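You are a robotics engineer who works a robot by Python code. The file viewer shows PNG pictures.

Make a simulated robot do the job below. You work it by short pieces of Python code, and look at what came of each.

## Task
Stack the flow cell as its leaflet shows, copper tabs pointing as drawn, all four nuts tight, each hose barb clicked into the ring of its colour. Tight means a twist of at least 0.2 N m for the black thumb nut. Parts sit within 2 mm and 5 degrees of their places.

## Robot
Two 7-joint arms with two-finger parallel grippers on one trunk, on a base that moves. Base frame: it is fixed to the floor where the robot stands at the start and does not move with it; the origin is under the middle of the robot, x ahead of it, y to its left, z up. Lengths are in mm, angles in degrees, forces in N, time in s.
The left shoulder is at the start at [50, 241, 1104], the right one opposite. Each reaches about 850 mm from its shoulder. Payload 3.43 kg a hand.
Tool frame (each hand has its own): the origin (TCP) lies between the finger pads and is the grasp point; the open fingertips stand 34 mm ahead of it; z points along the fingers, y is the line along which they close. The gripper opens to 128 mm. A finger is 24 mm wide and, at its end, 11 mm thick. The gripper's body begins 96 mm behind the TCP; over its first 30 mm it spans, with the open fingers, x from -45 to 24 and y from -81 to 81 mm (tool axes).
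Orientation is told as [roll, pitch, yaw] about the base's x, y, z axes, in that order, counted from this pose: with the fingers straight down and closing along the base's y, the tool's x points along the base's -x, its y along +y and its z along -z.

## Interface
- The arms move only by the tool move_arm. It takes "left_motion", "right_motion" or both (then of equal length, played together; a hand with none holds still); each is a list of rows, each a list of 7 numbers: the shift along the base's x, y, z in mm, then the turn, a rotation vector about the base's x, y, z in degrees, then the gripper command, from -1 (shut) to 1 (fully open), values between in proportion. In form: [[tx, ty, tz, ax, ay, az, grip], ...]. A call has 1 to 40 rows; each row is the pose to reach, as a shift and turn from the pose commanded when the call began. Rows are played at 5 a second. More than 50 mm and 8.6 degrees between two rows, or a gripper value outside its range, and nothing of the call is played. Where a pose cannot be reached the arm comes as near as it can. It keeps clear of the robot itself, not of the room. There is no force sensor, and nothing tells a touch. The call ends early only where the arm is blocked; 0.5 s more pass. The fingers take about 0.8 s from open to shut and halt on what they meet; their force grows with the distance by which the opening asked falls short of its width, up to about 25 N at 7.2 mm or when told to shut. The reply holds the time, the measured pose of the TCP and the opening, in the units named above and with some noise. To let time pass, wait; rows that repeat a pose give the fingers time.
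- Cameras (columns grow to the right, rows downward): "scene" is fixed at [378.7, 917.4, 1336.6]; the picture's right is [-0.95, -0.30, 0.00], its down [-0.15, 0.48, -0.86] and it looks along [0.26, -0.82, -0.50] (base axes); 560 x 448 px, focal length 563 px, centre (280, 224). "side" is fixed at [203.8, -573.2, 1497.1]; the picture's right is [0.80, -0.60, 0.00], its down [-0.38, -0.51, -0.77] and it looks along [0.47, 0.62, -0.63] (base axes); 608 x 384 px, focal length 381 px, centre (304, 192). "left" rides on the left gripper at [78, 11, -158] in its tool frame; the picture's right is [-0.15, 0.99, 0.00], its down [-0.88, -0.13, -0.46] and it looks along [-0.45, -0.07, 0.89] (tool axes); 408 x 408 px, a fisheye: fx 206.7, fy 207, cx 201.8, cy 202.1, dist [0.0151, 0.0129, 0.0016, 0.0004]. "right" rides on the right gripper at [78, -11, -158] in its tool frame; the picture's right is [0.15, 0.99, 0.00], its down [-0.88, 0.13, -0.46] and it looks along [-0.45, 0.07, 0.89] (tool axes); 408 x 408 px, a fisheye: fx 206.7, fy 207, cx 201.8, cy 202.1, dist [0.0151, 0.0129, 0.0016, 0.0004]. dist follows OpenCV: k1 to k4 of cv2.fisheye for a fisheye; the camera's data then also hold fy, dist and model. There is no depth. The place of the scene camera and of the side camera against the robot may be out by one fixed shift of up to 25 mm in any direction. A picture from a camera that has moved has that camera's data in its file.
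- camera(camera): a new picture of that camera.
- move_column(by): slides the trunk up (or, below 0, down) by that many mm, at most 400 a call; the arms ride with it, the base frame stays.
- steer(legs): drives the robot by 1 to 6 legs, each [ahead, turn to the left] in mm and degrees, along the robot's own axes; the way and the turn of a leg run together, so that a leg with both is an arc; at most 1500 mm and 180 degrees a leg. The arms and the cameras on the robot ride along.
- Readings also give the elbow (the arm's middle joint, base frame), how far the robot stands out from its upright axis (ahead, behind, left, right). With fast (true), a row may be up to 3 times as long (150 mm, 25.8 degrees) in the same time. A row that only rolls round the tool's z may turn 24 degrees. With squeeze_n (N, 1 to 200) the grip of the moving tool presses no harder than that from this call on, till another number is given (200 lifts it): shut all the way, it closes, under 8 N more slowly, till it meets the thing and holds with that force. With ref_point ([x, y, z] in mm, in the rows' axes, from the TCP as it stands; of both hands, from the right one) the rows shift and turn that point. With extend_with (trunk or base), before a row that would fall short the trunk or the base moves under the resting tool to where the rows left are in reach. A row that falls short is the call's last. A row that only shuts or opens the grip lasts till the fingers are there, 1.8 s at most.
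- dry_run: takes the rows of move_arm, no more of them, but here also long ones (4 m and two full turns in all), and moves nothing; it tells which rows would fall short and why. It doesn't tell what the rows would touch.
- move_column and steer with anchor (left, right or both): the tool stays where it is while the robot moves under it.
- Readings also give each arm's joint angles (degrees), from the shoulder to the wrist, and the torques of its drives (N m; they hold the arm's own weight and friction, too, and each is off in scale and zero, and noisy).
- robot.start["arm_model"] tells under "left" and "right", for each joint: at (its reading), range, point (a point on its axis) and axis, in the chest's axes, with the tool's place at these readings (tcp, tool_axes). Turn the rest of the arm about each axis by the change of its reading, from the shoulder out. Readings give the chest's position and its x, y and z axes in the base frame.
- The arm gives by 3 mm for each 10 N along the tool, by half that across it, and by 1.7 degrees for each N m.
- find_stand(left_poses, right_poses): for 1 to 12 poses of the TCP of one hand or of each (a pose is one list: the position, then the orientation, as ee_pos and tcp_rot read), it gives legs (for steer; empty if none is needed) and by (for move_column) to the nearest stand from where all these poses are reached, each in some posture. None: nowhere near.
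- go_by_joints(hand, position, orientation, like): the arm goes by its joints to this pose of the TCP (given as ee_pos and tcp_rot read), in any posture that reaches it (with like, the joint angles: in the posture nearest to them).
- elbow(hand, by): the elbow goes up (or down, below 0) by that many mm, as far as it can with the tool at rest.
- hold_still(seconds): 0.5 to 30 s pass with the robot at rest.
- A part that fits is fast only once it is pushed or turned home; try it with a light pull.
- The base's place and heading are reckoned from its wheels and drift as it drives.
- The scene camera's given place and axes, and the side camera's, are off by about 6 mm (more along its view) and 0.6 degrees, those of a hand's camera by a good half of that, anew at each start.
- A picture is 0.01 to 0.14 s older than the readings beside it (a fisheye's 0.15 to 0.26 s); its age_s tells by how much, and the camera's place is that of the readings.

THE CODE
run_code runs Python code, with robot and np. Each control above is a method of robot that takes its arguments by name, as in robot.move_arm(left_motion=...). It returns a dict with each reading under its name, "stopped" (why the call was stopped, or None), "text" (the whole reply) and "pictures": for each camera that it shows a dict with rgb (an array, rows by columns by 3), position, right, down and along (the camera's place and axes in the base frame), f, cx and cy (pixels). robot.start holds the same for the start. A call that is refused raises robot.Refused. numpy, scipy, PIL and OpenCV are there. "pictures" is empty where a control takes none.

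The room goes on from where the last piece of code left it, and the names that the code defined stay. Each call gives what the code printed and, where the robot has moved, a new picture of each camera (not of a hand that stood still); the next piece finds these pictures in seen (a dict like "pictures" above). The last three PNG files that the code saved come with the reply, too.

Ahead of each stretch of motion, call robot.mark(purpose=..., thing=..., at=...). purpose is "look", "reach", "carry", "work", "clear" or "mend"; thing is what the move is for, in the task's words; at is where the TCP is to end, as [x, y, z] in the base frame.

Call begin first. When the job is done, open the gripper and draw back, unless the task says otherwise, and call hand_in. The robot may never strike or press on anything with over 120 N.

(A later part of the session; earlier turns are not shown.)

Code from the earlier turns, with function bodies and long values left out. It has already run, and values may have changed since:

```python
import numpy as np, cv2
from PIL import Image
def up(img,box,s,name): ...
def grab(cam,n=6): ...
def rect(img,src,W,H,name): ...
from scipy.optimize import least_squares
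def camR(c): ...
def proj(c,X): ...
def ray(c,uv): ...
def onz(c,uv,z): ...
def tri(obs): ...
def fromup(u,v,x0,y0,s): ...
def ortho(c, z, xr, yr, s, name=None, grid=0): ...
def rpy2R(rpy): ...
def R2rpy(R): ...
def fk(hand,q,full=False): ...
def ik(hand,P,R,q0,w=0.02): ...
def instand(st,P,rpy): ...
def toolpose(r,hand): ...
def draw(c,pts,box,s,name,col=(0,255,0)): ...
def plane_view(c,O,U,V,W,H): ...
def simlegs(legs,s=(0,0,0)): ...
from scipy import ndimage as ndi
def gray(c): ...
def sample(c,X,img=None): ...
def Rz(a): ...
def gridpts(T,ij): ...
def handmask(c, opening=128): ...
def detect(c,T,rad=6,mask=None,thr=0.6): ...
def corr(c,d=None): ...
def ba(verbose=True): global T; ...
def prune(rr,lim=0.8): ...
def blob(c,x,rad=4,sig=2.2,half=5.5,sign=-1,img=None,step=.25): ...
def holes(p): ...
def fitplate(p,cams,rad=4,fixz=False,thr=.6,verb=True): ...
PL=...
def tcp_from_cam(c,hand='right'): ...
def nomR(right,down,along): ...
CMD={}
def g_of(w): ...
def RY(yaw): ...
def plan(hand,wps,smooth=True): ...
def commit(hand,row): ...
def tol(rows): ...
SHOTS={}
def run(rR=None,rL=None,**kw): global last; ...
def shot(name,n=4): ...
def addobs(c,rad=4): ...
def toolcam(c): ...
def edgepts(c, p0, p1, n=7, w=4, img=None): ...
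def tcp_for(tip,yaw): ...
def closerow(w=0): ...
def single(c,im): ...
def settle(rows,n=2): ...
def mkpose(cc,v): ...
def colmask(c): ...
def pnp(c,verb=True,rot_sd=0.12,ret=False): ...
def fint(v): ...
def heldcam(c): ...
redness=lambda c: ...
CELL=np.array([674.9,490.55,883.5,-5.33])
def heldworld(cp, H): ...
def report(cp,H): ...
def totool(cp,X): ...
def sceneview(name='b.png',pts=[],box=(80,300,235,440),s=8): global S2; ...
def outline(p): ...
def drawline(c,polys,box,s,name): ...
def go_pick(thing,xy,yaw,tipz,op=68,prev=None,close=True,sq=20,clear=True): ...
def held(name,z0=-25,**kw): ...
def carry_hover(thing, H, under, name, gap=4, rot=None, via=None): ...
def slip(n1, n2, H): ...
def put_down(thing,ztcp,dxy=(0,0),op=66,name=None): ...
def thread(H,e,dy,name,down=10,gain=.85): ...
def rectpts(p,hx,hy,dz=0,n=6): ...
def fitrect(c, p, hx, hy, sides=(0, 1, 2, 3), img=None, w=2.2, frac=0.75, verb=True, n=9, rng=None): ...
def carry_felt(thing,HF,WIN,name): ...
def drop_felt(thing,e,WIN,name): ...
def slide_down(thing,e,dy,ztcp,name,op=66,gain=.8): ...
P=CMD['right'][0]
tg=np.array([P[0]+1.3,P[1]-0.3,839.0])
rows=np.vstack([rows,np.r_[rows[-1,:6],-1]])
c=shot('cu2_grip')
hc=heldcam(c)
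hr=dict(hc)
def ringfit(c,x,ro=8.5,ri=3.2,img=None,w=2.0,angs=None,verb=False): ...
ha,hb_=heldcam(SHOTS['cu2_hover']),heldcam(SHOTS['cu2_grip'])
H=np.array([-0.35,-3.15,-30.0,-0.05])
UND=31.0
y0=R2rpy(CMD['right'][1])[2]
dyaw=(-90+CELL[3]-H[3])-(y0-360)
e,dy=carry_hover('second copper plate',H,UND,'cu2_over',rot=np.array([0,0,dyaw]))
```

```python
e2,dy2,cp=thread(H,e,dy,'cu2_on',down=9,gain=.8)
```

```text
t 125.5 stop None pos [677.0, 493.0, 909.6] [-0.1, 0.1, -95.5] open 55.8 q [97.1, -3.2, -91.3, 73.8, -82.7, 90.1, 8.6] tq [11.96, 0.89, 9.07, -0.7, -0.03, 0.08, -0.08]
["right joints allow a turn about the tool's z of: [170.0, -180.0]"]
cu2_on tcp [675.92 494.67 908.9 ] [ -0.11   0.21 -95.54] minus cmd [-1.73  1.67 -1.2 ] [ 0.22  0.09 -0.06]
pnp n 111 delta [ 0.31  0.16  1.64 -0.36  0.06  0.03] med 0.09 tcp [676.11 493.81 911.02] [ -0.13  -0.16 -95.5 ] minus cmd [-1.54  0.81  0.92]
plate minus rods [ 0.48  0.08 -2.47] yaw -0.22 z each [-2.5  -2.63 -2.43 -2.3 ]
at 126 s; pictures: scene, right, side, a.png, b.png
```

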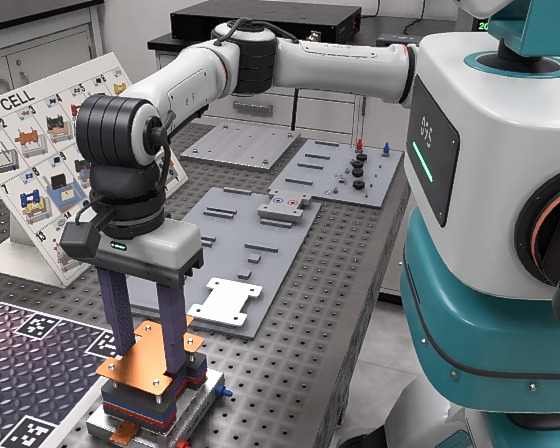

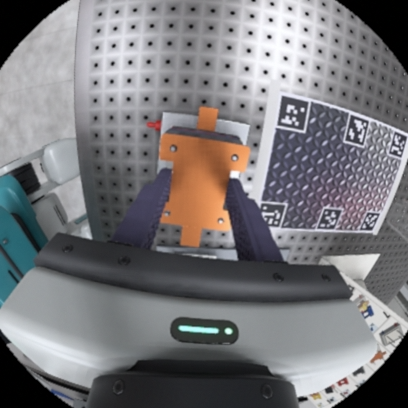

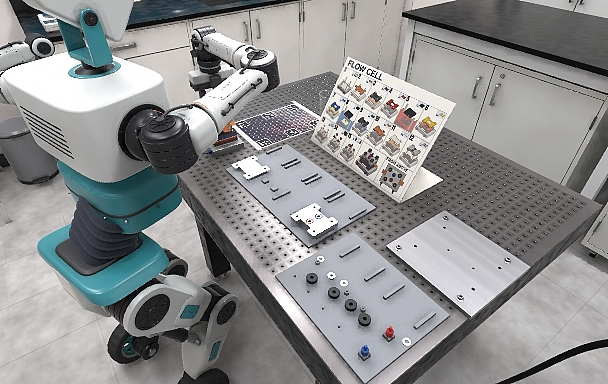

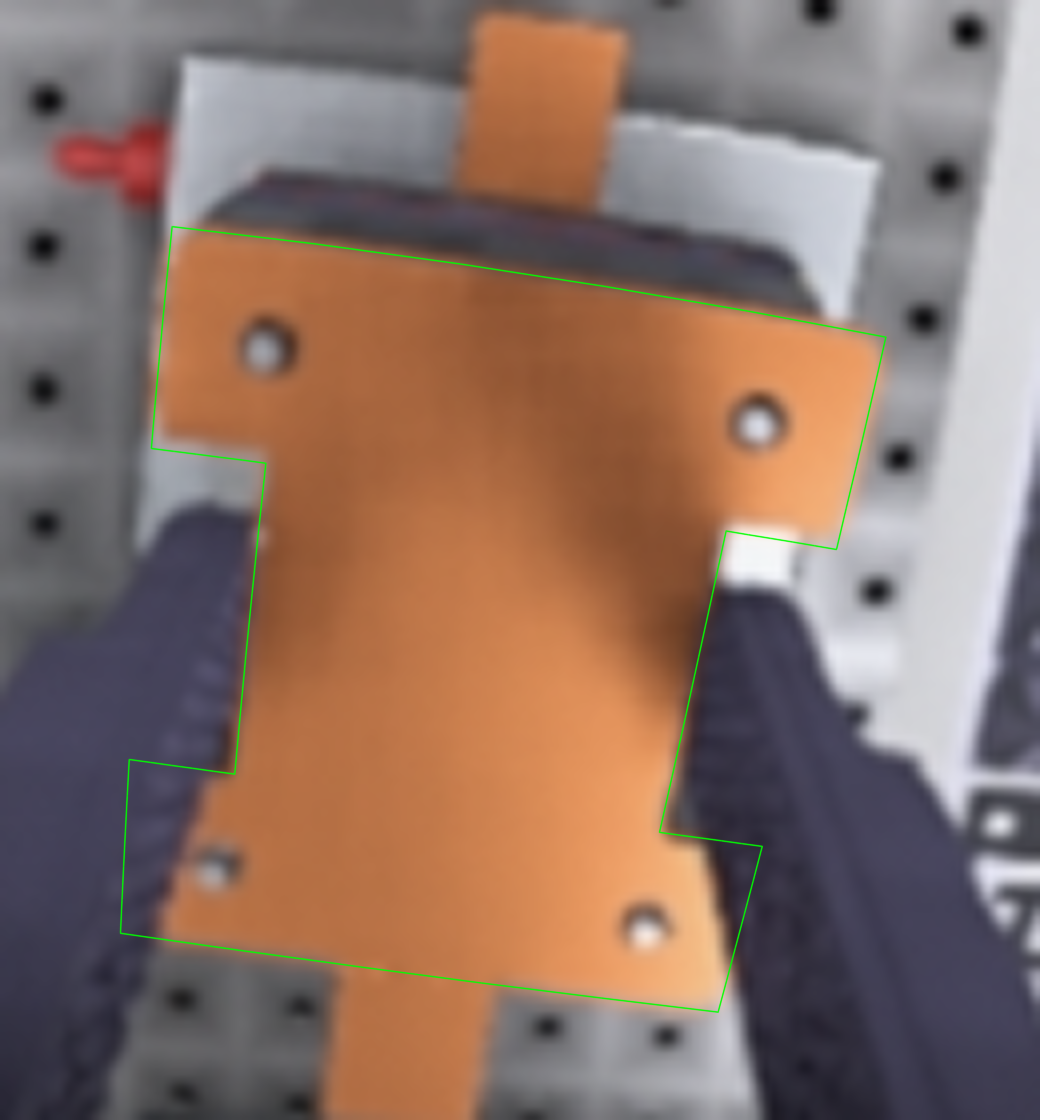

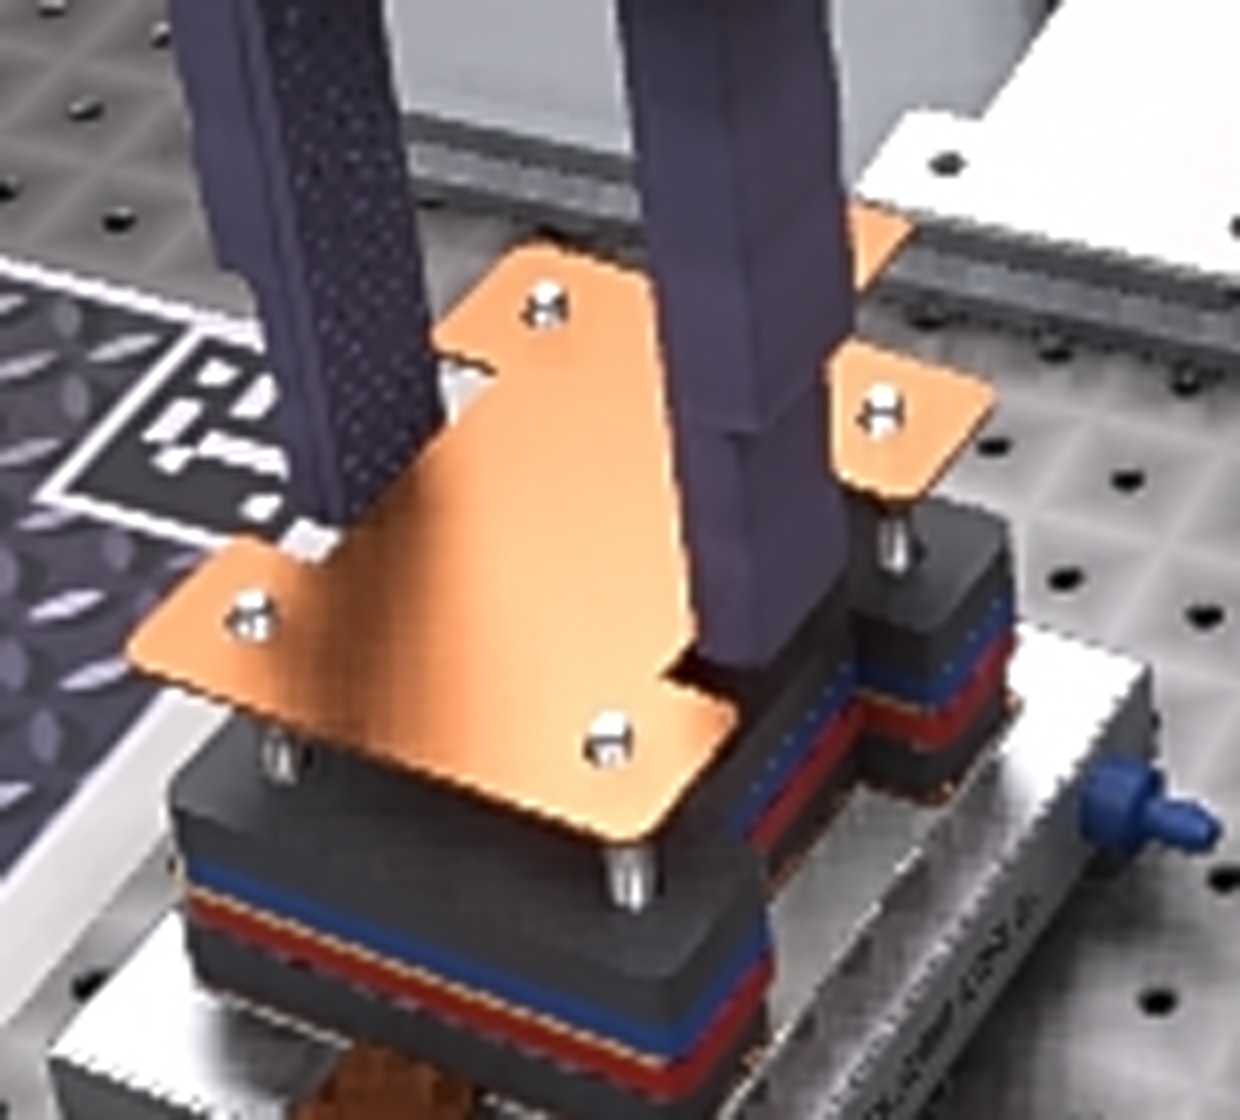

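```python
put_down('second copper plate',853.0+33.0,(-0.2,0),name='cu2_rel')
Image.open('b.png').save('c.png')
OFF=np.array([-0.7,0.6,-0.3]); OFFC=np.array([-0.6,1.2,-0.5])
p=PL['white']
r=go_pick('white insulator',p[:2],-90+p[3],806.3,sq=15)
H,cp=held('white_grip',-28)
print('top z',cp['tcp'][2]+H[2]); UND=cp['tcp'][2]-807.3
```

```text
t 126.8 stop None pos [676.8, 493.6, 887.5] [-0.1, 0.1, -95.5] open 55.8 q [95.0, -3.1, -92.9, 74.3, -84.2, 88.1, 8.8] tq [12.01, 0.58, 8.98, -0.78, -0.08, 0.15, -0.02]
["right joints allow a turn about the tool's z of: [160.0, -180.0]"]
t 127.6 stop None pos [676.8, 493.6, 887.5] [-0.1, 0.1, -95.5] open 65.2 q [95.0, -3.1, -92.9, 74.2, -84.2, 88.1, 8.8] tq [11.88, 0.82, 8.48, 0.05, -0.05, 0.11, 0.01]
["right joints allow a turn about the tool's z of: [160.0, -180.0]"]
cu2_rel tcp [676.27 493.75 886.7 ] [ -0.17   0.12 -95.58] minus cmd [-1.18  0.75  0.1 ] [ 0.14  0.16 -0.11]
pnp n 97 delta [ 0.2   0.69 -0.94 -0.28  0.05  0.06] med 0.087 tcp [676.42 493.65 886.14] [ -0.19  -0.16 -95.52] minus cmd [-1.02  0.65 -0.46]
t 131.2 stop None pos [670.7, 287.1, 838.6] [-0.2, 0.2, -89.4] open 55.3 q [90.6, 35.0, -96.5, 115.9, -92.1, 84.1, 6.4] tq [9.79, -0.2, 8.5, 0.52, -0.03, 0.13, -0.05]
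["right joints allow a turn about the tool's z of: [160.0, -170.0]"]
white_grip tcp [670.34 287.9  838.65] [ -0.11   0.09 -89.3 ] minus cmd [-1.17 -0.17 -0.35] [0.09 0.11 0.19]
pnp n 57 delta [-0.    2.02 -0.31 -0.33 -0.04 -0.09] med 0.148 tcp [670.33 288.99 838.78] [ -0.08  -0.24 -89.39] minus cmd [-1.18  0.91 -0.22]
[ -0.33  -0.19 -28.72  -0.04] 4 rms 0.14
top z 810.0643289189129
at 131 s; pictures: scene, right, side, b.png, c.png, a.png
```

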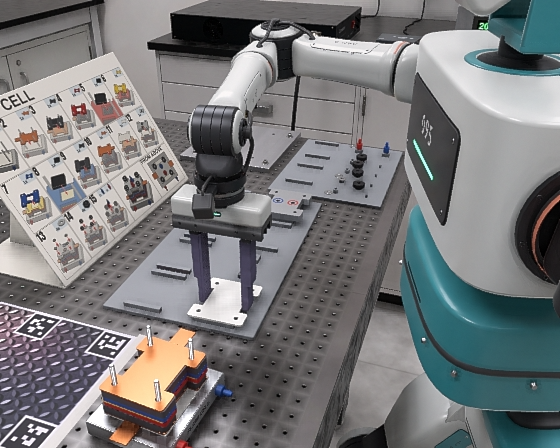

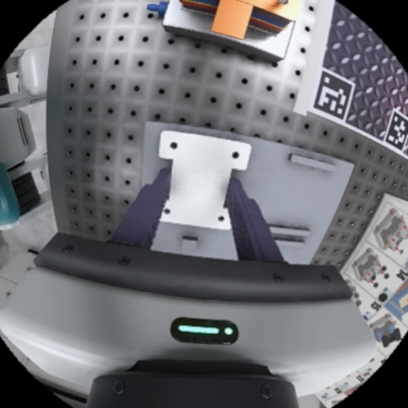

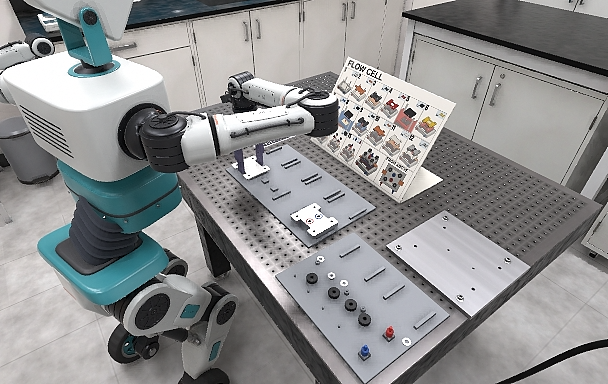

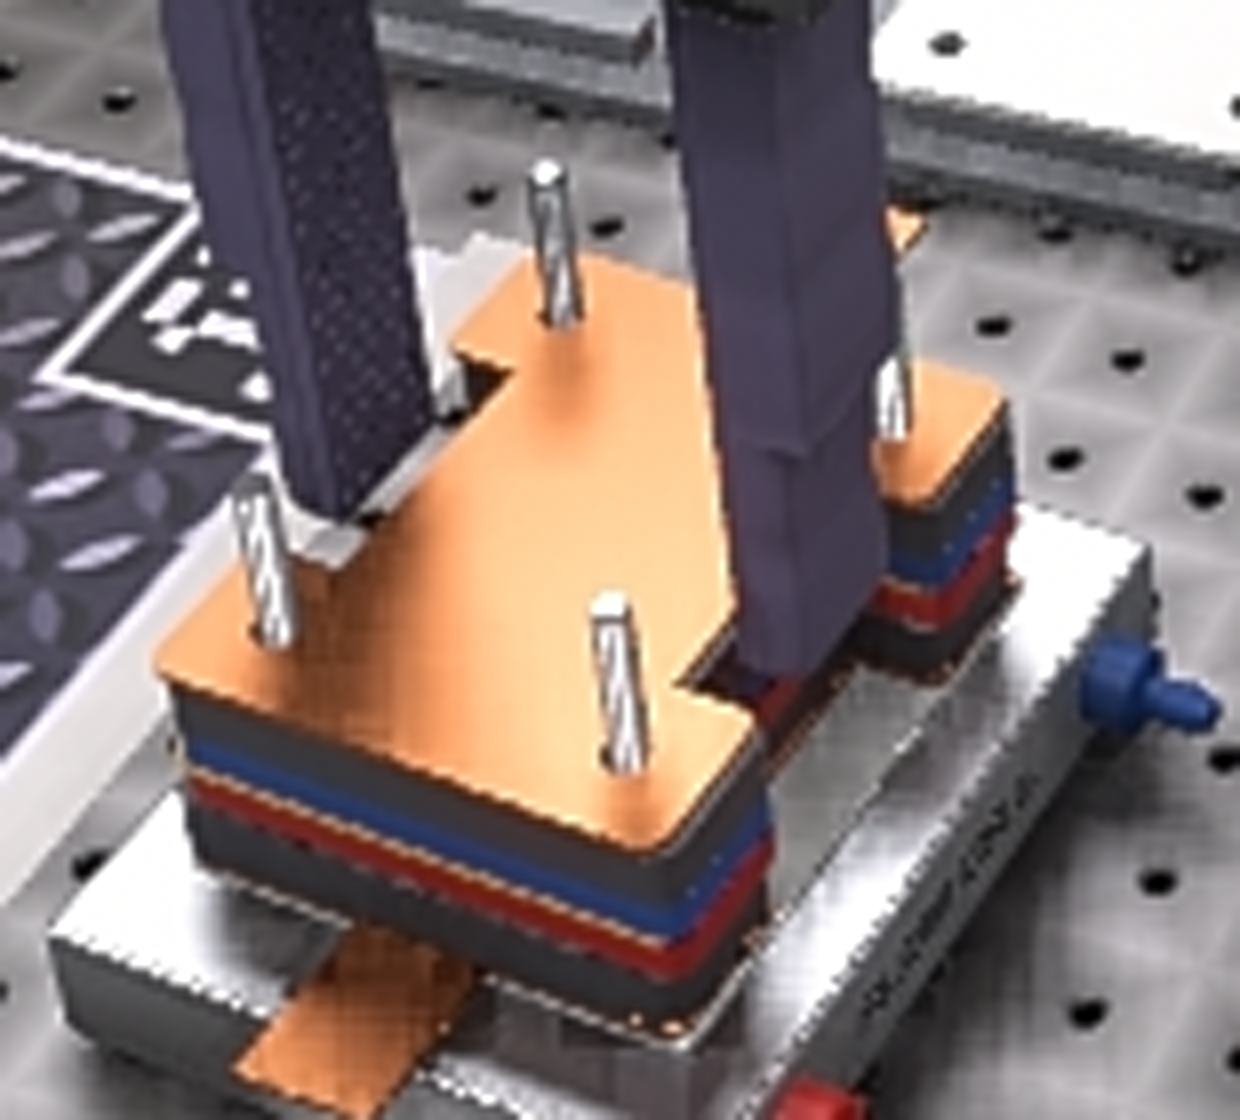

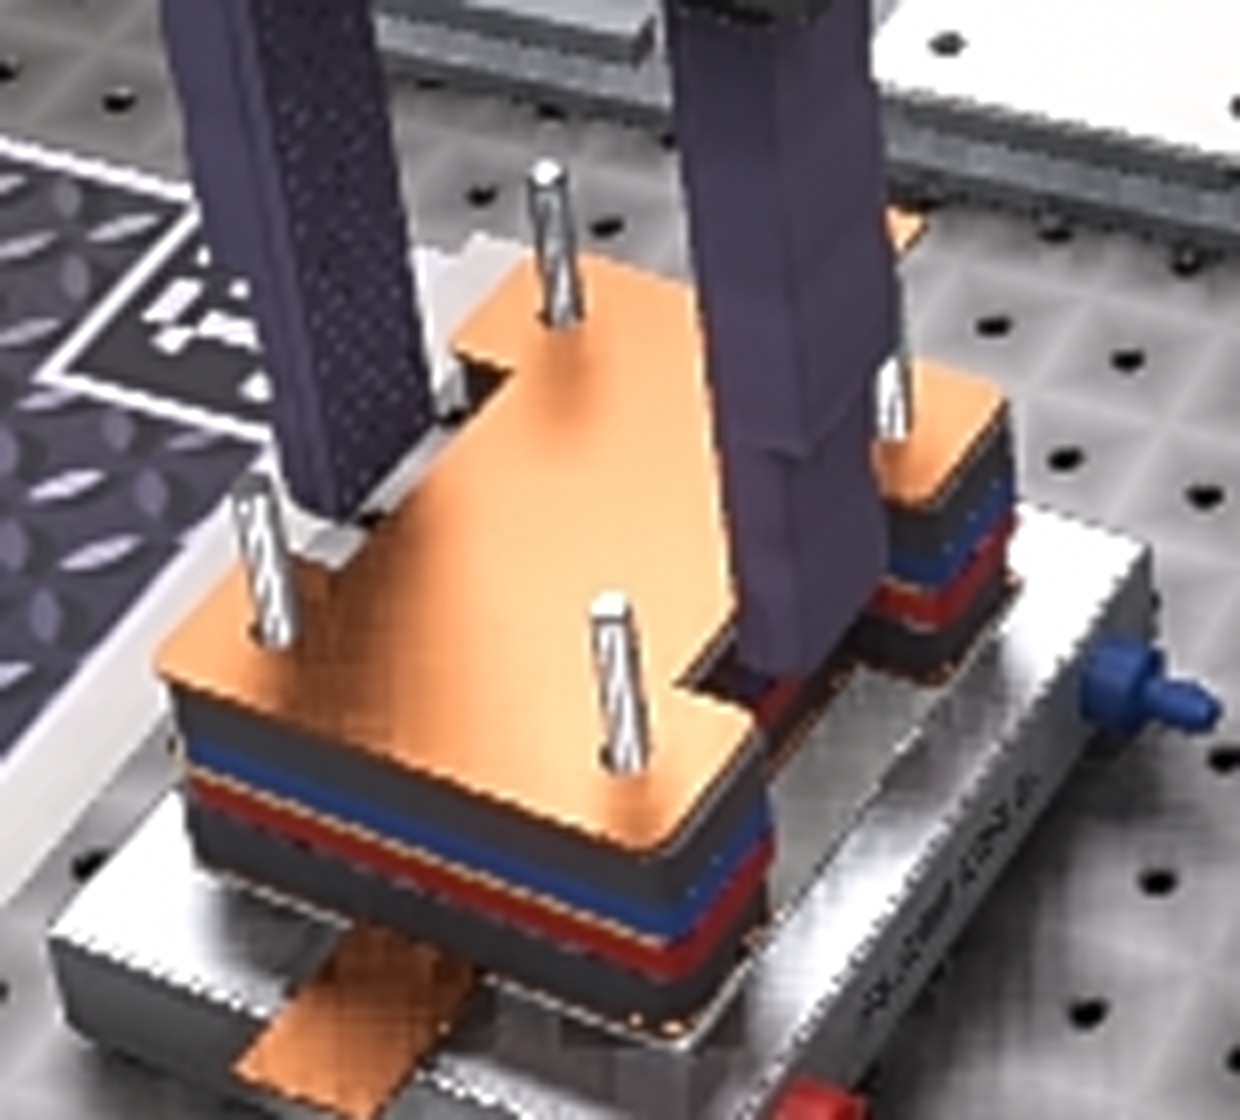

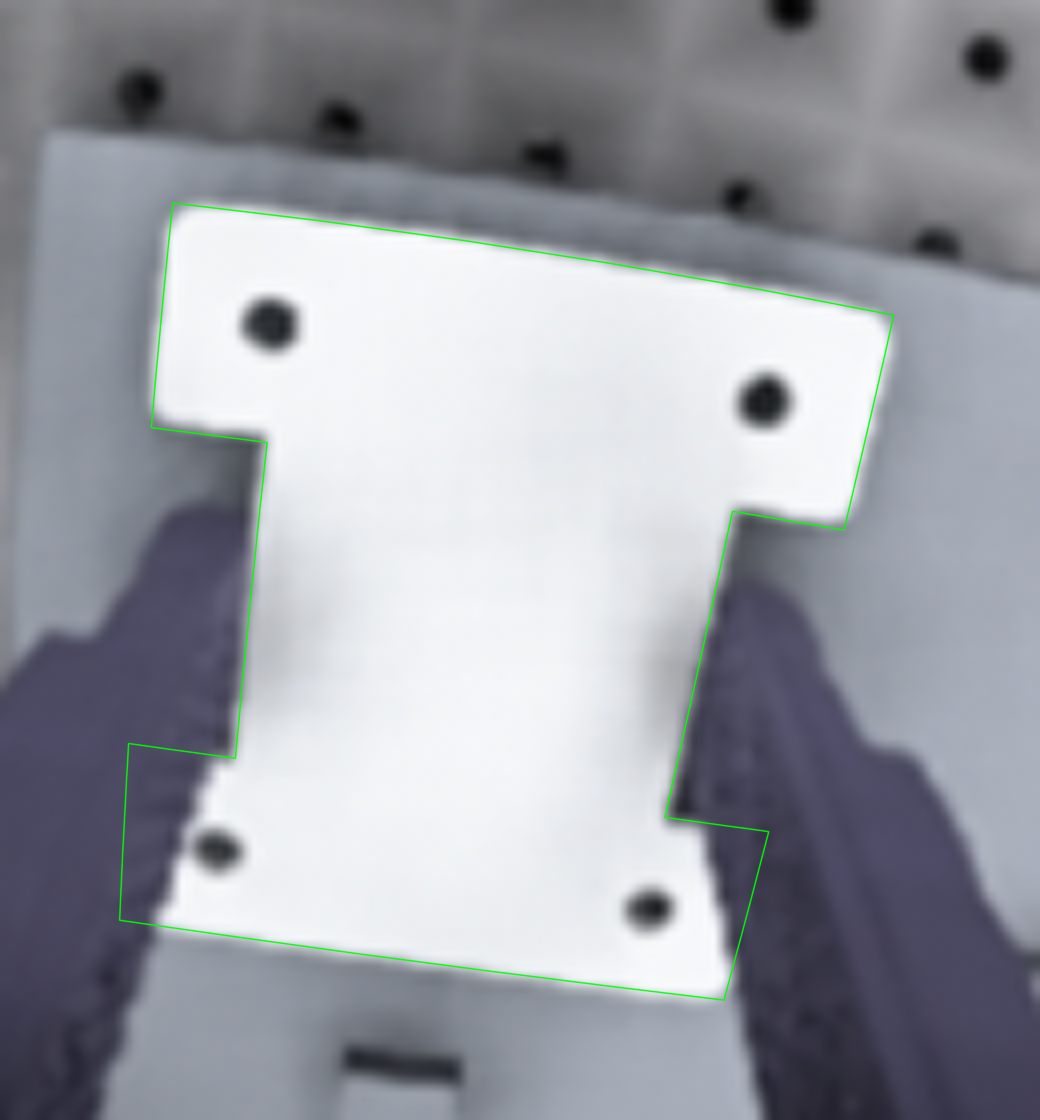

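```python
e,dy=carry_hover('white insulator',H,UND,'white_over')
```

```text
t 134.3 stop None pos [676.1, 490.0, 920.5] [0.1, -0.3, -95.3] open 55.2 q [97.9, -2.8, -90.7, 74.5, -82.2, 91.2, 8.7] tq [11.6, 0.99, 8.75, -0.64, -0.03, 0.16, -0.02]
["right joints allow a turn about the tool's z of: [170.0, -180.0]"]
white_over tcp [675.98 490.15 920.73] [  0.16  -0.22 -95.23] minus cmd [0.13 0.64 1.25] [-0.23 -0.14  0.06]
pnp n 110 delta [-0.64  0.49 -1.56 -0.24  0.11  0.05] med 0.079 tcp [675.1  489.97 919.49] [  0.07  -0.47 -95.17] minus cmd [-0.75  0.45  0.  ]
plate minus rods [-0.14 -0.98  7.27] yaw 0.12 z each [6.95 7.02 7.59 7.52]
at 134 s; pictures: scene, right, side, a.png, b.png
```

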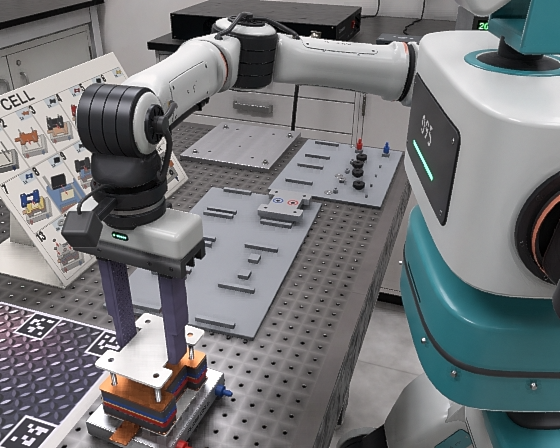

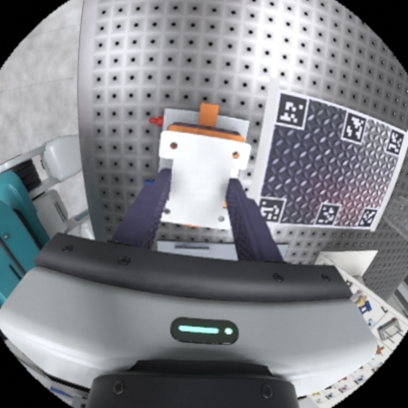

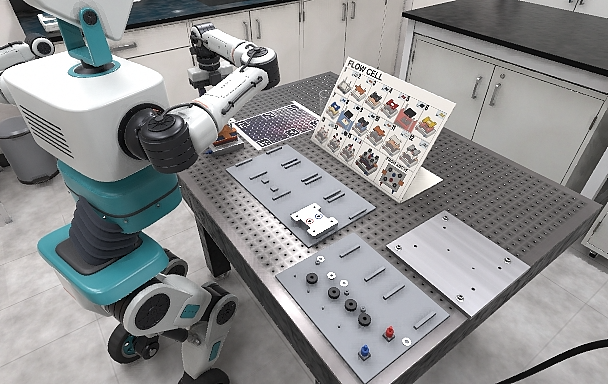

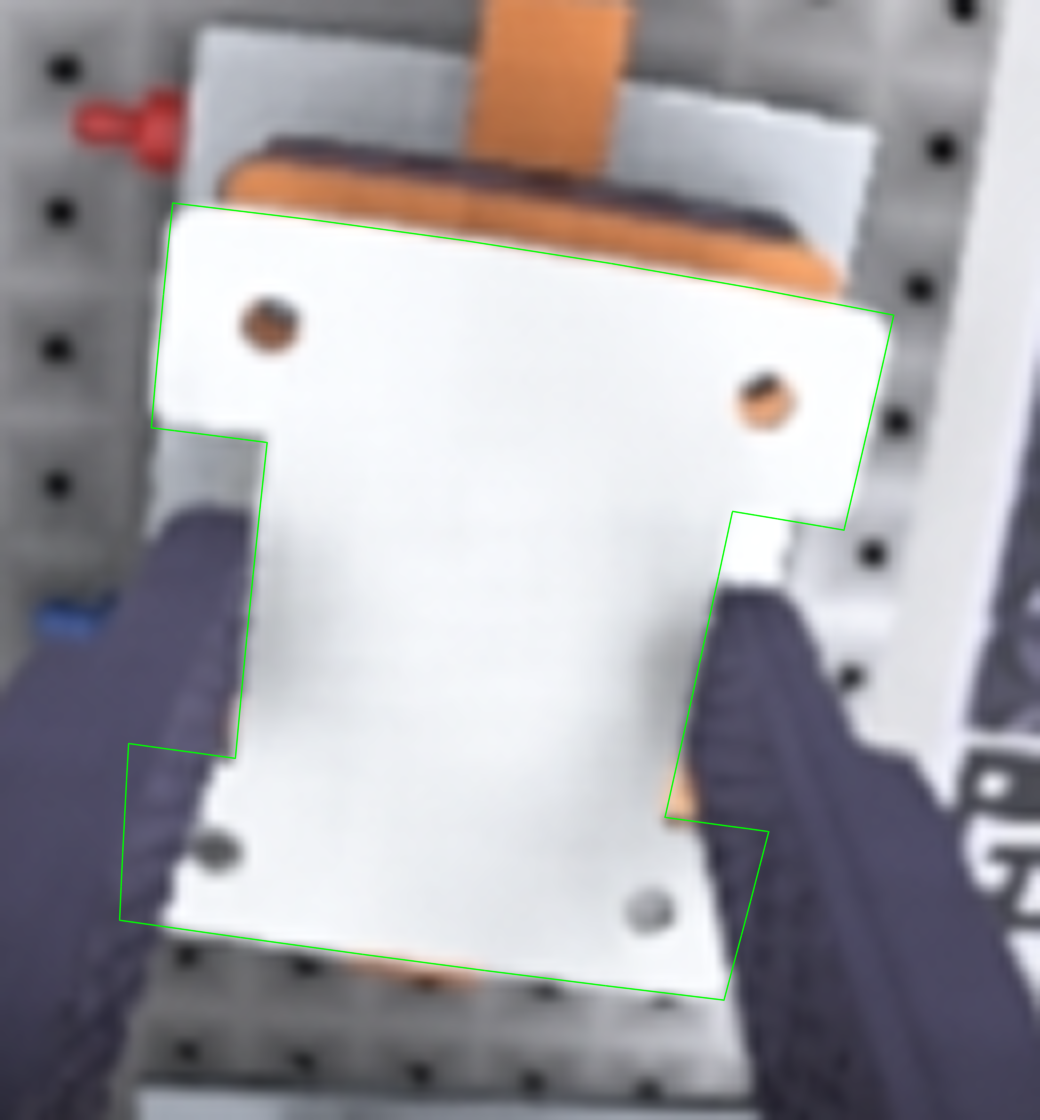

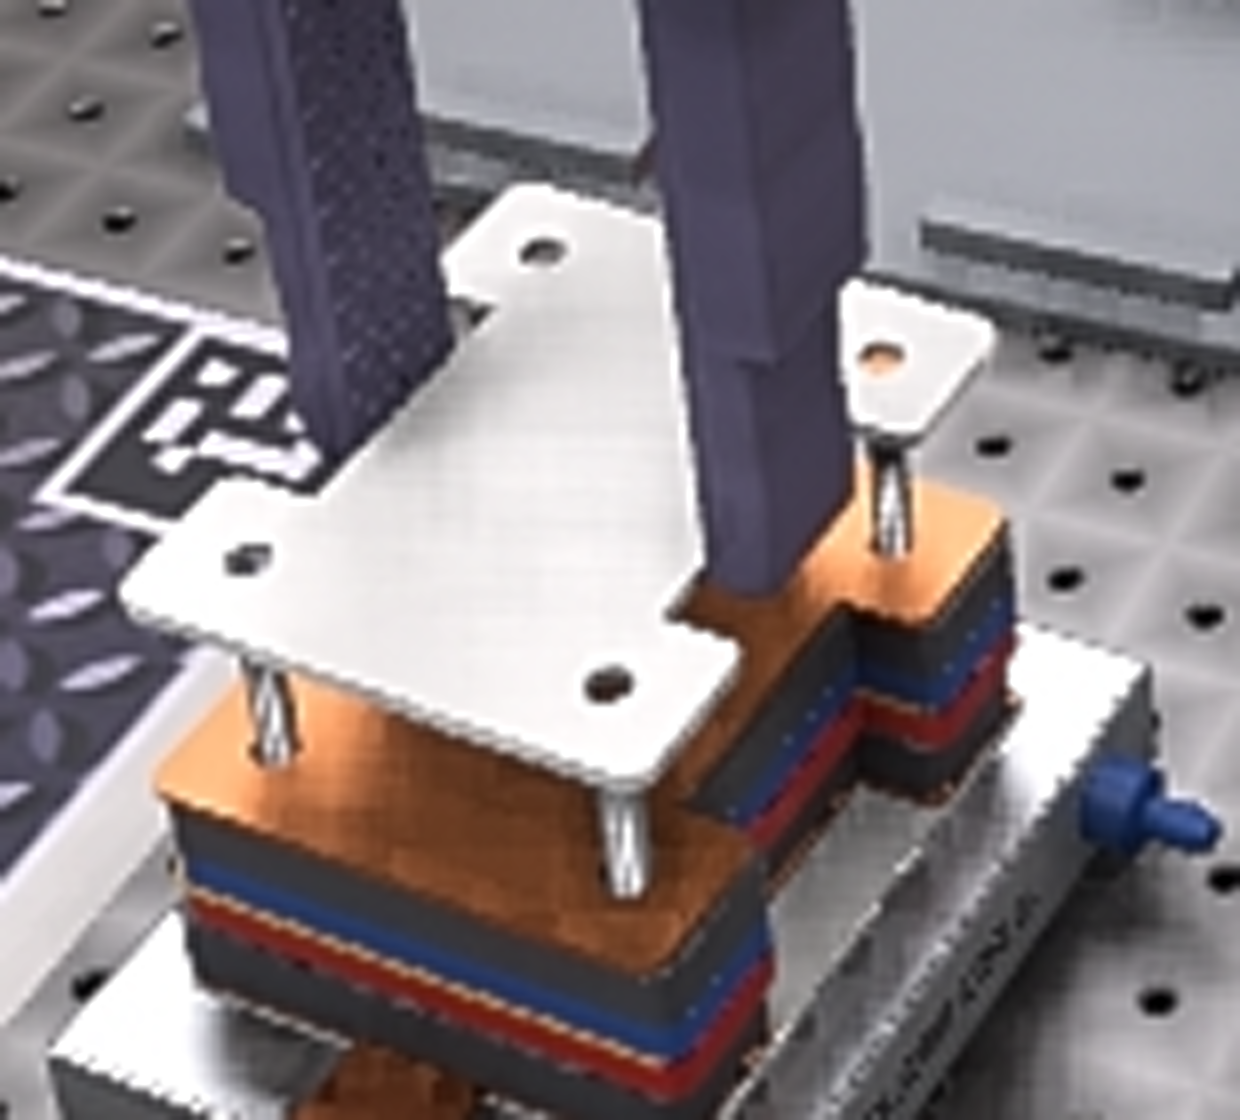

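```python
slide_down('white insulator',e,dy,854.7+33.0,'white')
```

```text
t 136.4 stop None pos [677.0, 490.2, 889.4] [0.2, -0.2, -95.3] open 55.2 q [95.1, -2.8, -92.9, 75.1, -84.5, 88.4, 9.1] tq [10.97, 1.51, 7.75, -0.01, -0.06, -0.04, 0.02]
["right joints allow a turn about the tool's z of: [160.0, -180.0]"]
white_down tcp [674.45 490.58 887.37] [  0.26  -0.09 -95.32] minus cmd [-1.51  0.28 -0.83] [-0.11 -0.25  0.05]
pnp n 96 delta [ 0.7   1.89  0.74 -0.52  0.21  0.12] med 0.084 tcp [674.74 491.04 888.79] [  0.1   -0.62 -95.2 ] minus cmd [-1.22  0.74  0.59]
t 137.3 stop None pos [675.1, 489.6, 887.2] [0.3, -0.1, -95.3] open 66.1 q [95.0, -2.8, -93.0, 75.2, -84.6, 88.3, 9.2] tq [11.46, 0.58, 8.75, -0.54, -0.01, 0.17, -0.07]
["right joints allow a turn about the tool's z of: [160.0, -180.0]"]
white_rel tcp [675.97 490.38 888.18] [  0.39  -0.07 -95.36] minus cmd [ 0.01  0.08 -0.02] [-0.11 -0.38  0.02]
pnp n 89 delta [-0.88  1.59 -2.22 -0.37  0.14  0.11] med 0.079 tcp [674.86 490.94 886.45] [  0.29  -0.46 -95.24] minus cmd [-1.09  0.64 -1.75]
at 137 s; pictures: scene, right, side, c.png, a.png, b.png
```

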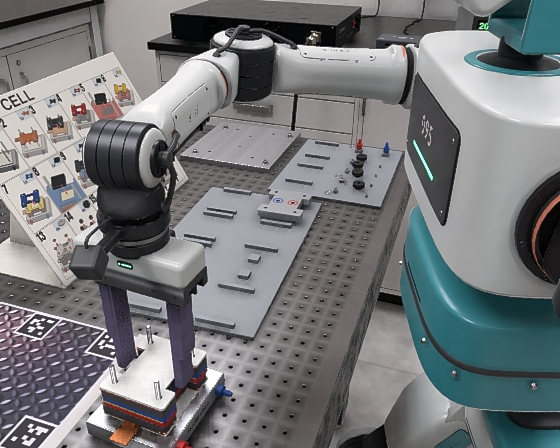

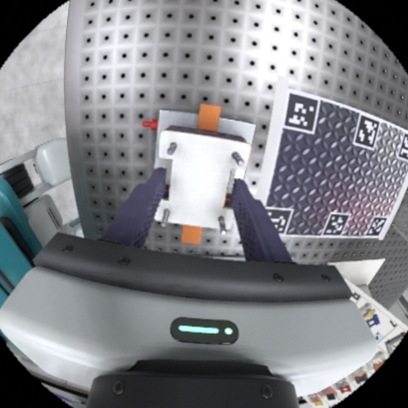

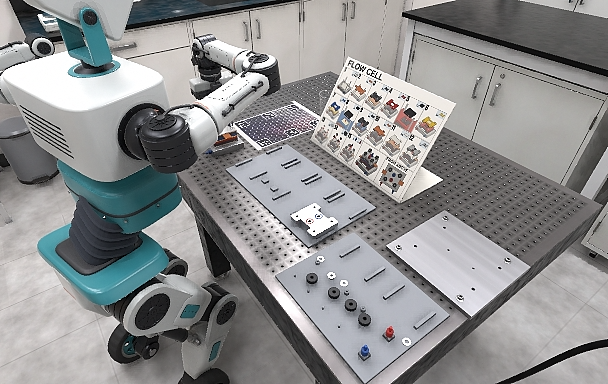

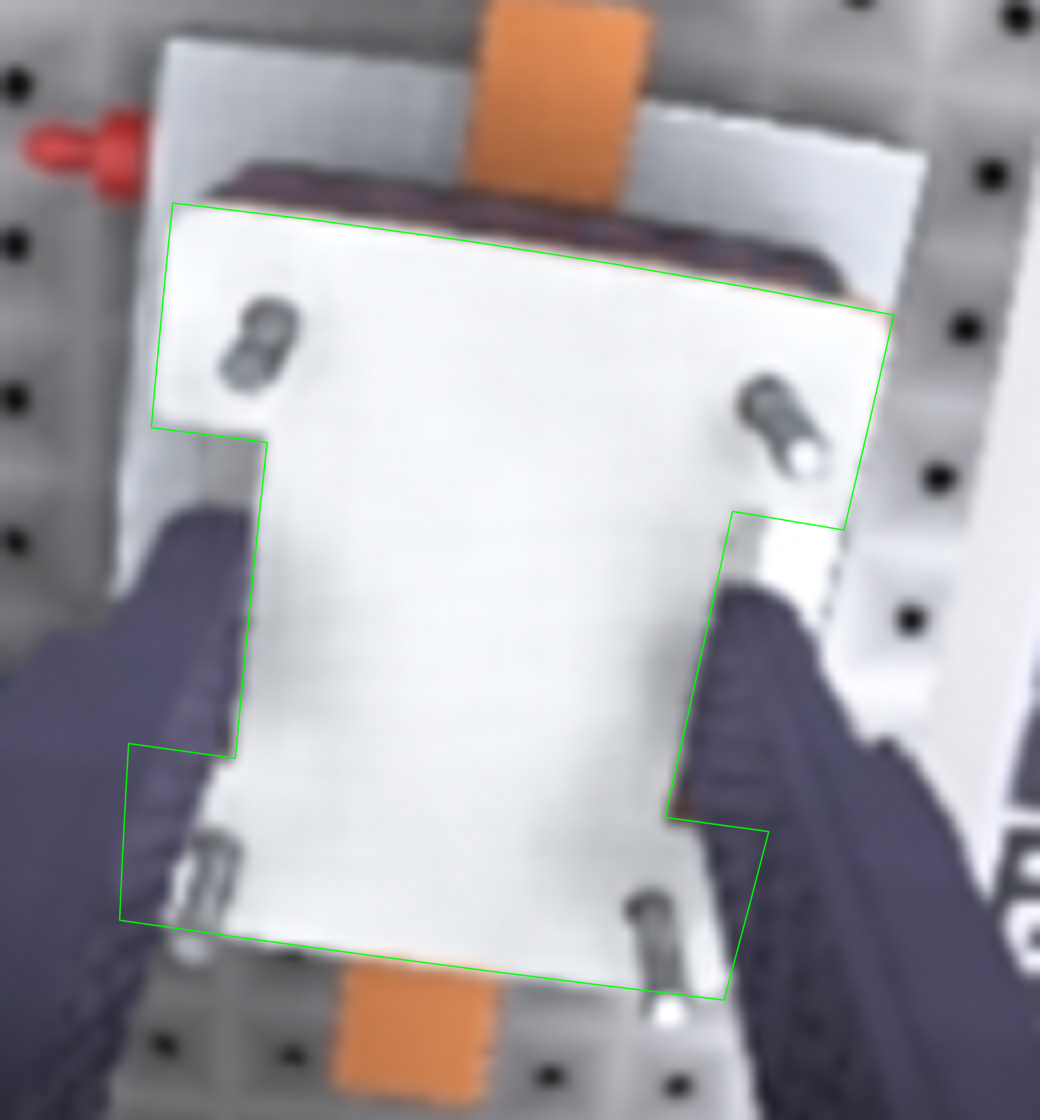

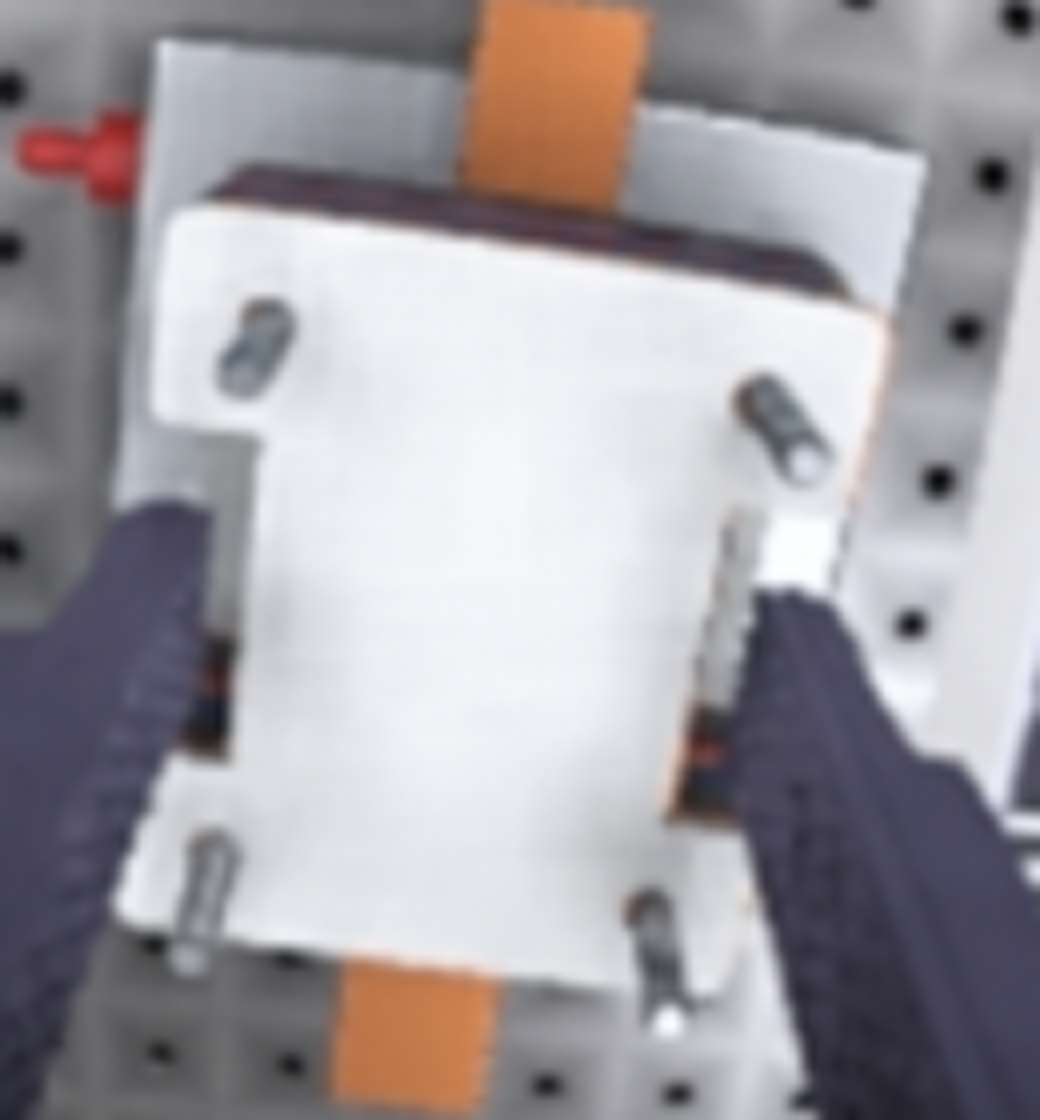

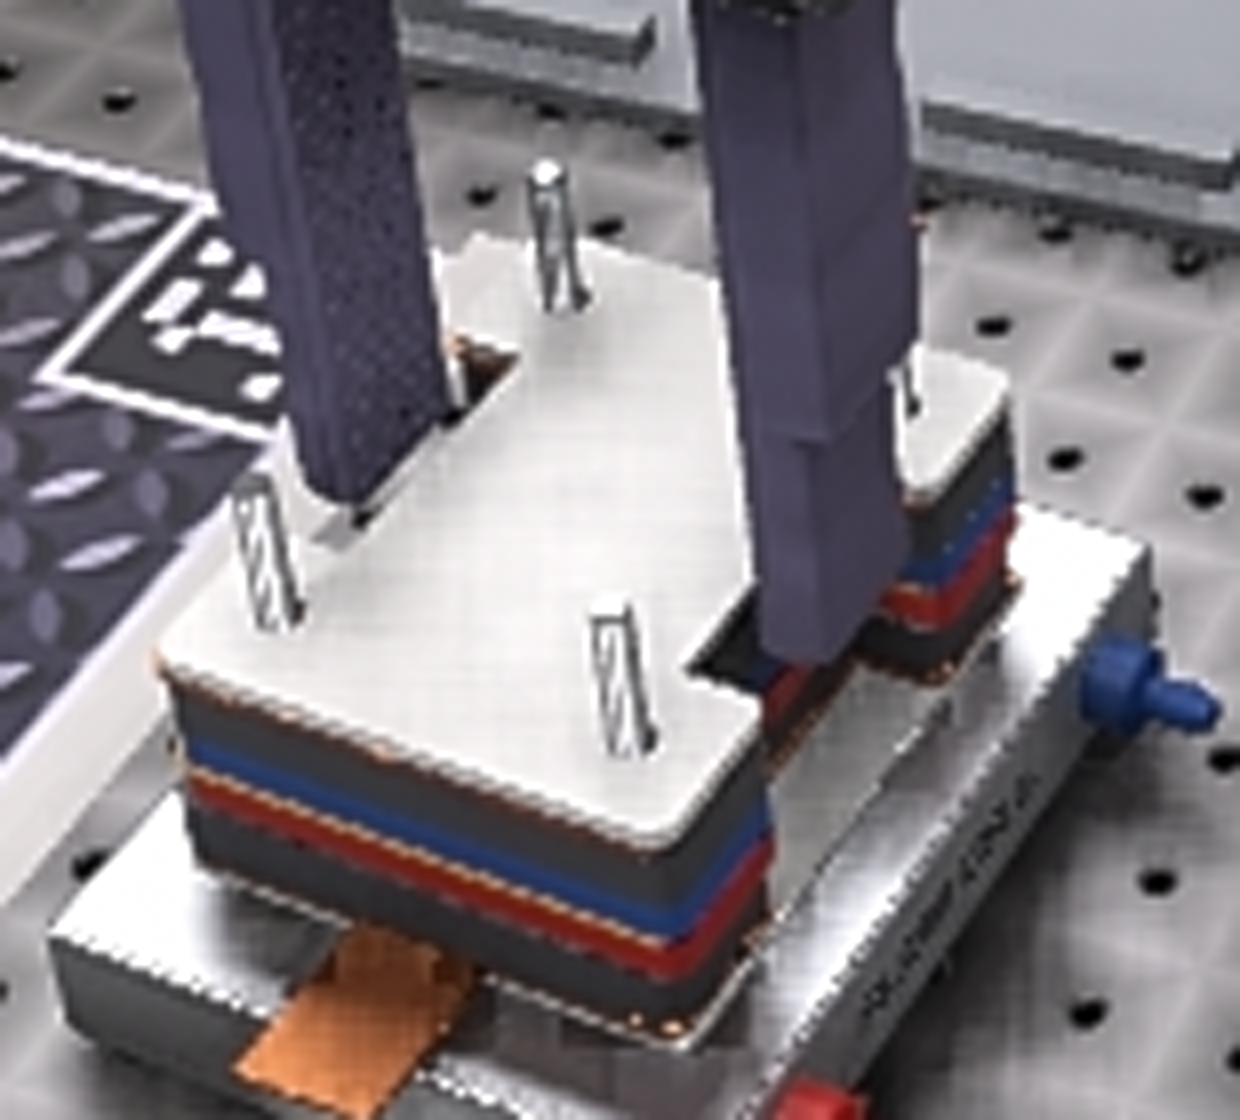

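```python
OFF=np.array([-0.8,0.4,-0.4]); OFFC=np.array([-0.7,0.0,-0.8])
p=PL['end']
r=go_pick('end plate',p[:2],-90+p[3],809.3,sq=25)
H,cp=held('end_grip',-22.5)
print('top z',cp['tcp'][2]+H[2]); UND=cp['tcp'][2]-807.3
hc=heldcam(SHOTS['end_grip'])
print('fixed z',fitplate([H[0],H[1],819.3-cp['tcp'][2],H[3]],[hc],fixz=True,verb=False))
for sx in (-15,15):
    print(blob(hc,np.array([H[0]+sx,H[1],819.3-cp['tcp'][2]]),sig=3,half=6))
```

```text
t 142.7 stop None pos [674.0, -24.9, 842.7] [0.1, -0.1, -89.5] open 55.7 q [88.7, 97.0, -94.3, 128.6, -93.4, 85.6, -42.7] tq [3.46, -0.17, 7.79, 0.58, -0.03, 0.25, 0.02]
["right joints allow a turn about the tool's z of: [210.0, -130.0]"]
end_grip tcp [674.2  -23.72 841.98] [  0.12  -0.04 -89.5 ] minus cmd [-0.14  0.16 -0.12] [-0.04 -0.12  0.06]
pnp n 46 delta [-0.58  0.72  0.51 -0.16  0.04 -0.  ] med 0.16 tcp [673.49 -23.46 842.71] [  0.07  -0.21 -89.5 ] minus cmd [-0.85  0.42  0.61]
[ -0.28   0.01 -23.74   0.09] 4 rms 0.24
top z 818.9680541937855
fixed z [ -0.3    0.14 -23.41   0.05]
(array([-15.67,   0.14, -23.41]), np.float32(0.91110176))
(array([ 14.79,   0.39, -23.41]), np.float32(0.8509991))
at 143 s; pictures: scene, right, side, a.png
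```

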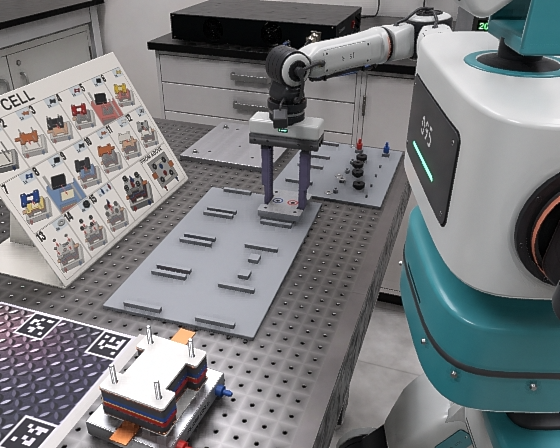

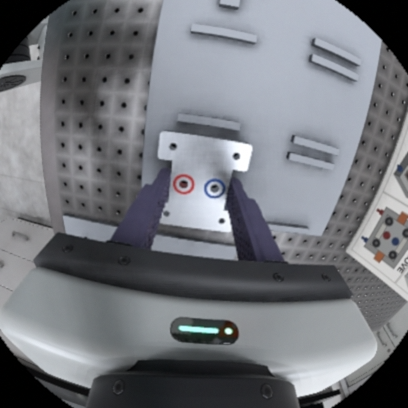

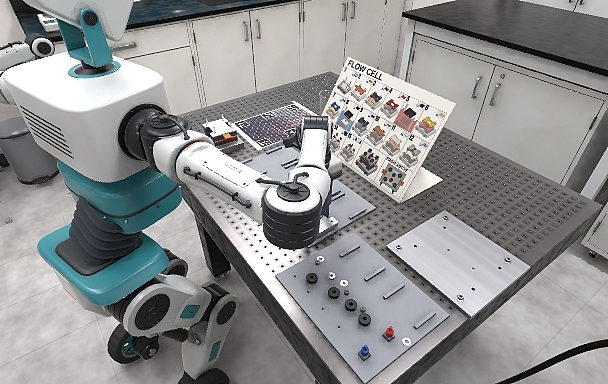

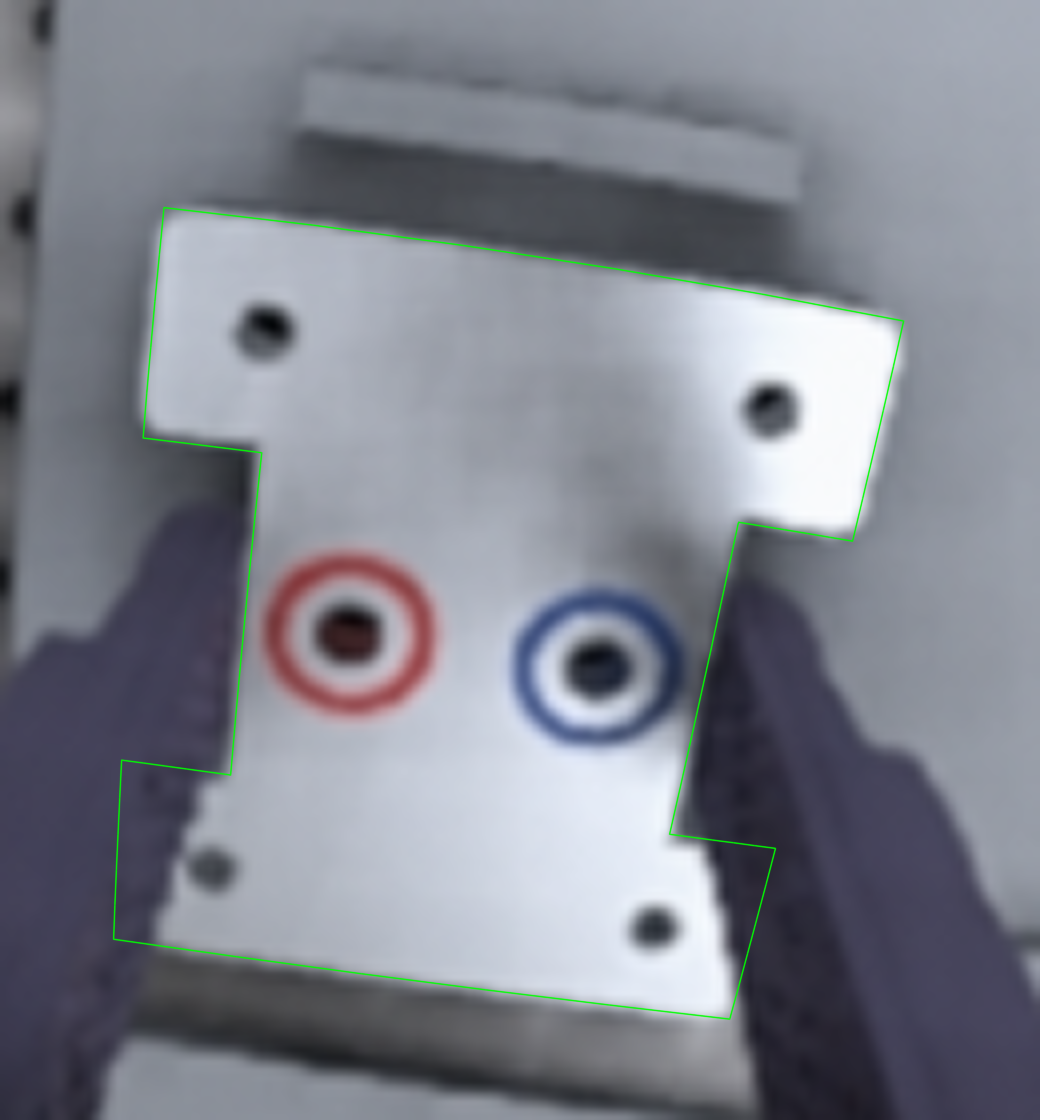

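```python
H=np.array([-0.35,0.0,-23.4,0.05])
e,dy=carry_hover('end plate',H,UND,'end_over')
```

```text
t 147.2 stop None pos [677.4, 490.3, 923.6] [-0.2, 0.0, -95.1] open 55.7 q [98.2, -2.9, -90.3, 74.0, -81.7, 91.5, 8.2] tq [12.11, 0.94, 9.24, -0.85, -0.02, 0.1, -0.08]
["right joints allow a turn about the tool's z of: [170.0, -180.0]"]
end_over tcp [676.47 491.96 922.91] [ -0.17   0.04 -95.05] minus cmd [ 0.52  1.44 -0.79] [0.06 0.17 0.33]
pnp n 113 delta [-1.63 -0.21  0.29 -0.27  0.15  0.  ] med 0.075 tcp [674.43 491.   923.56] [ -0.29  -0.24 -95.05] minus cmd [-1.52  0.48 -0.15]
plate minus rods [-0.95  0.39 16.66] yaw 0.33 z each [16.66 16.37 16.66 16.96]
at 147 s; pictures: scene, right, side, a.png, b.png
```

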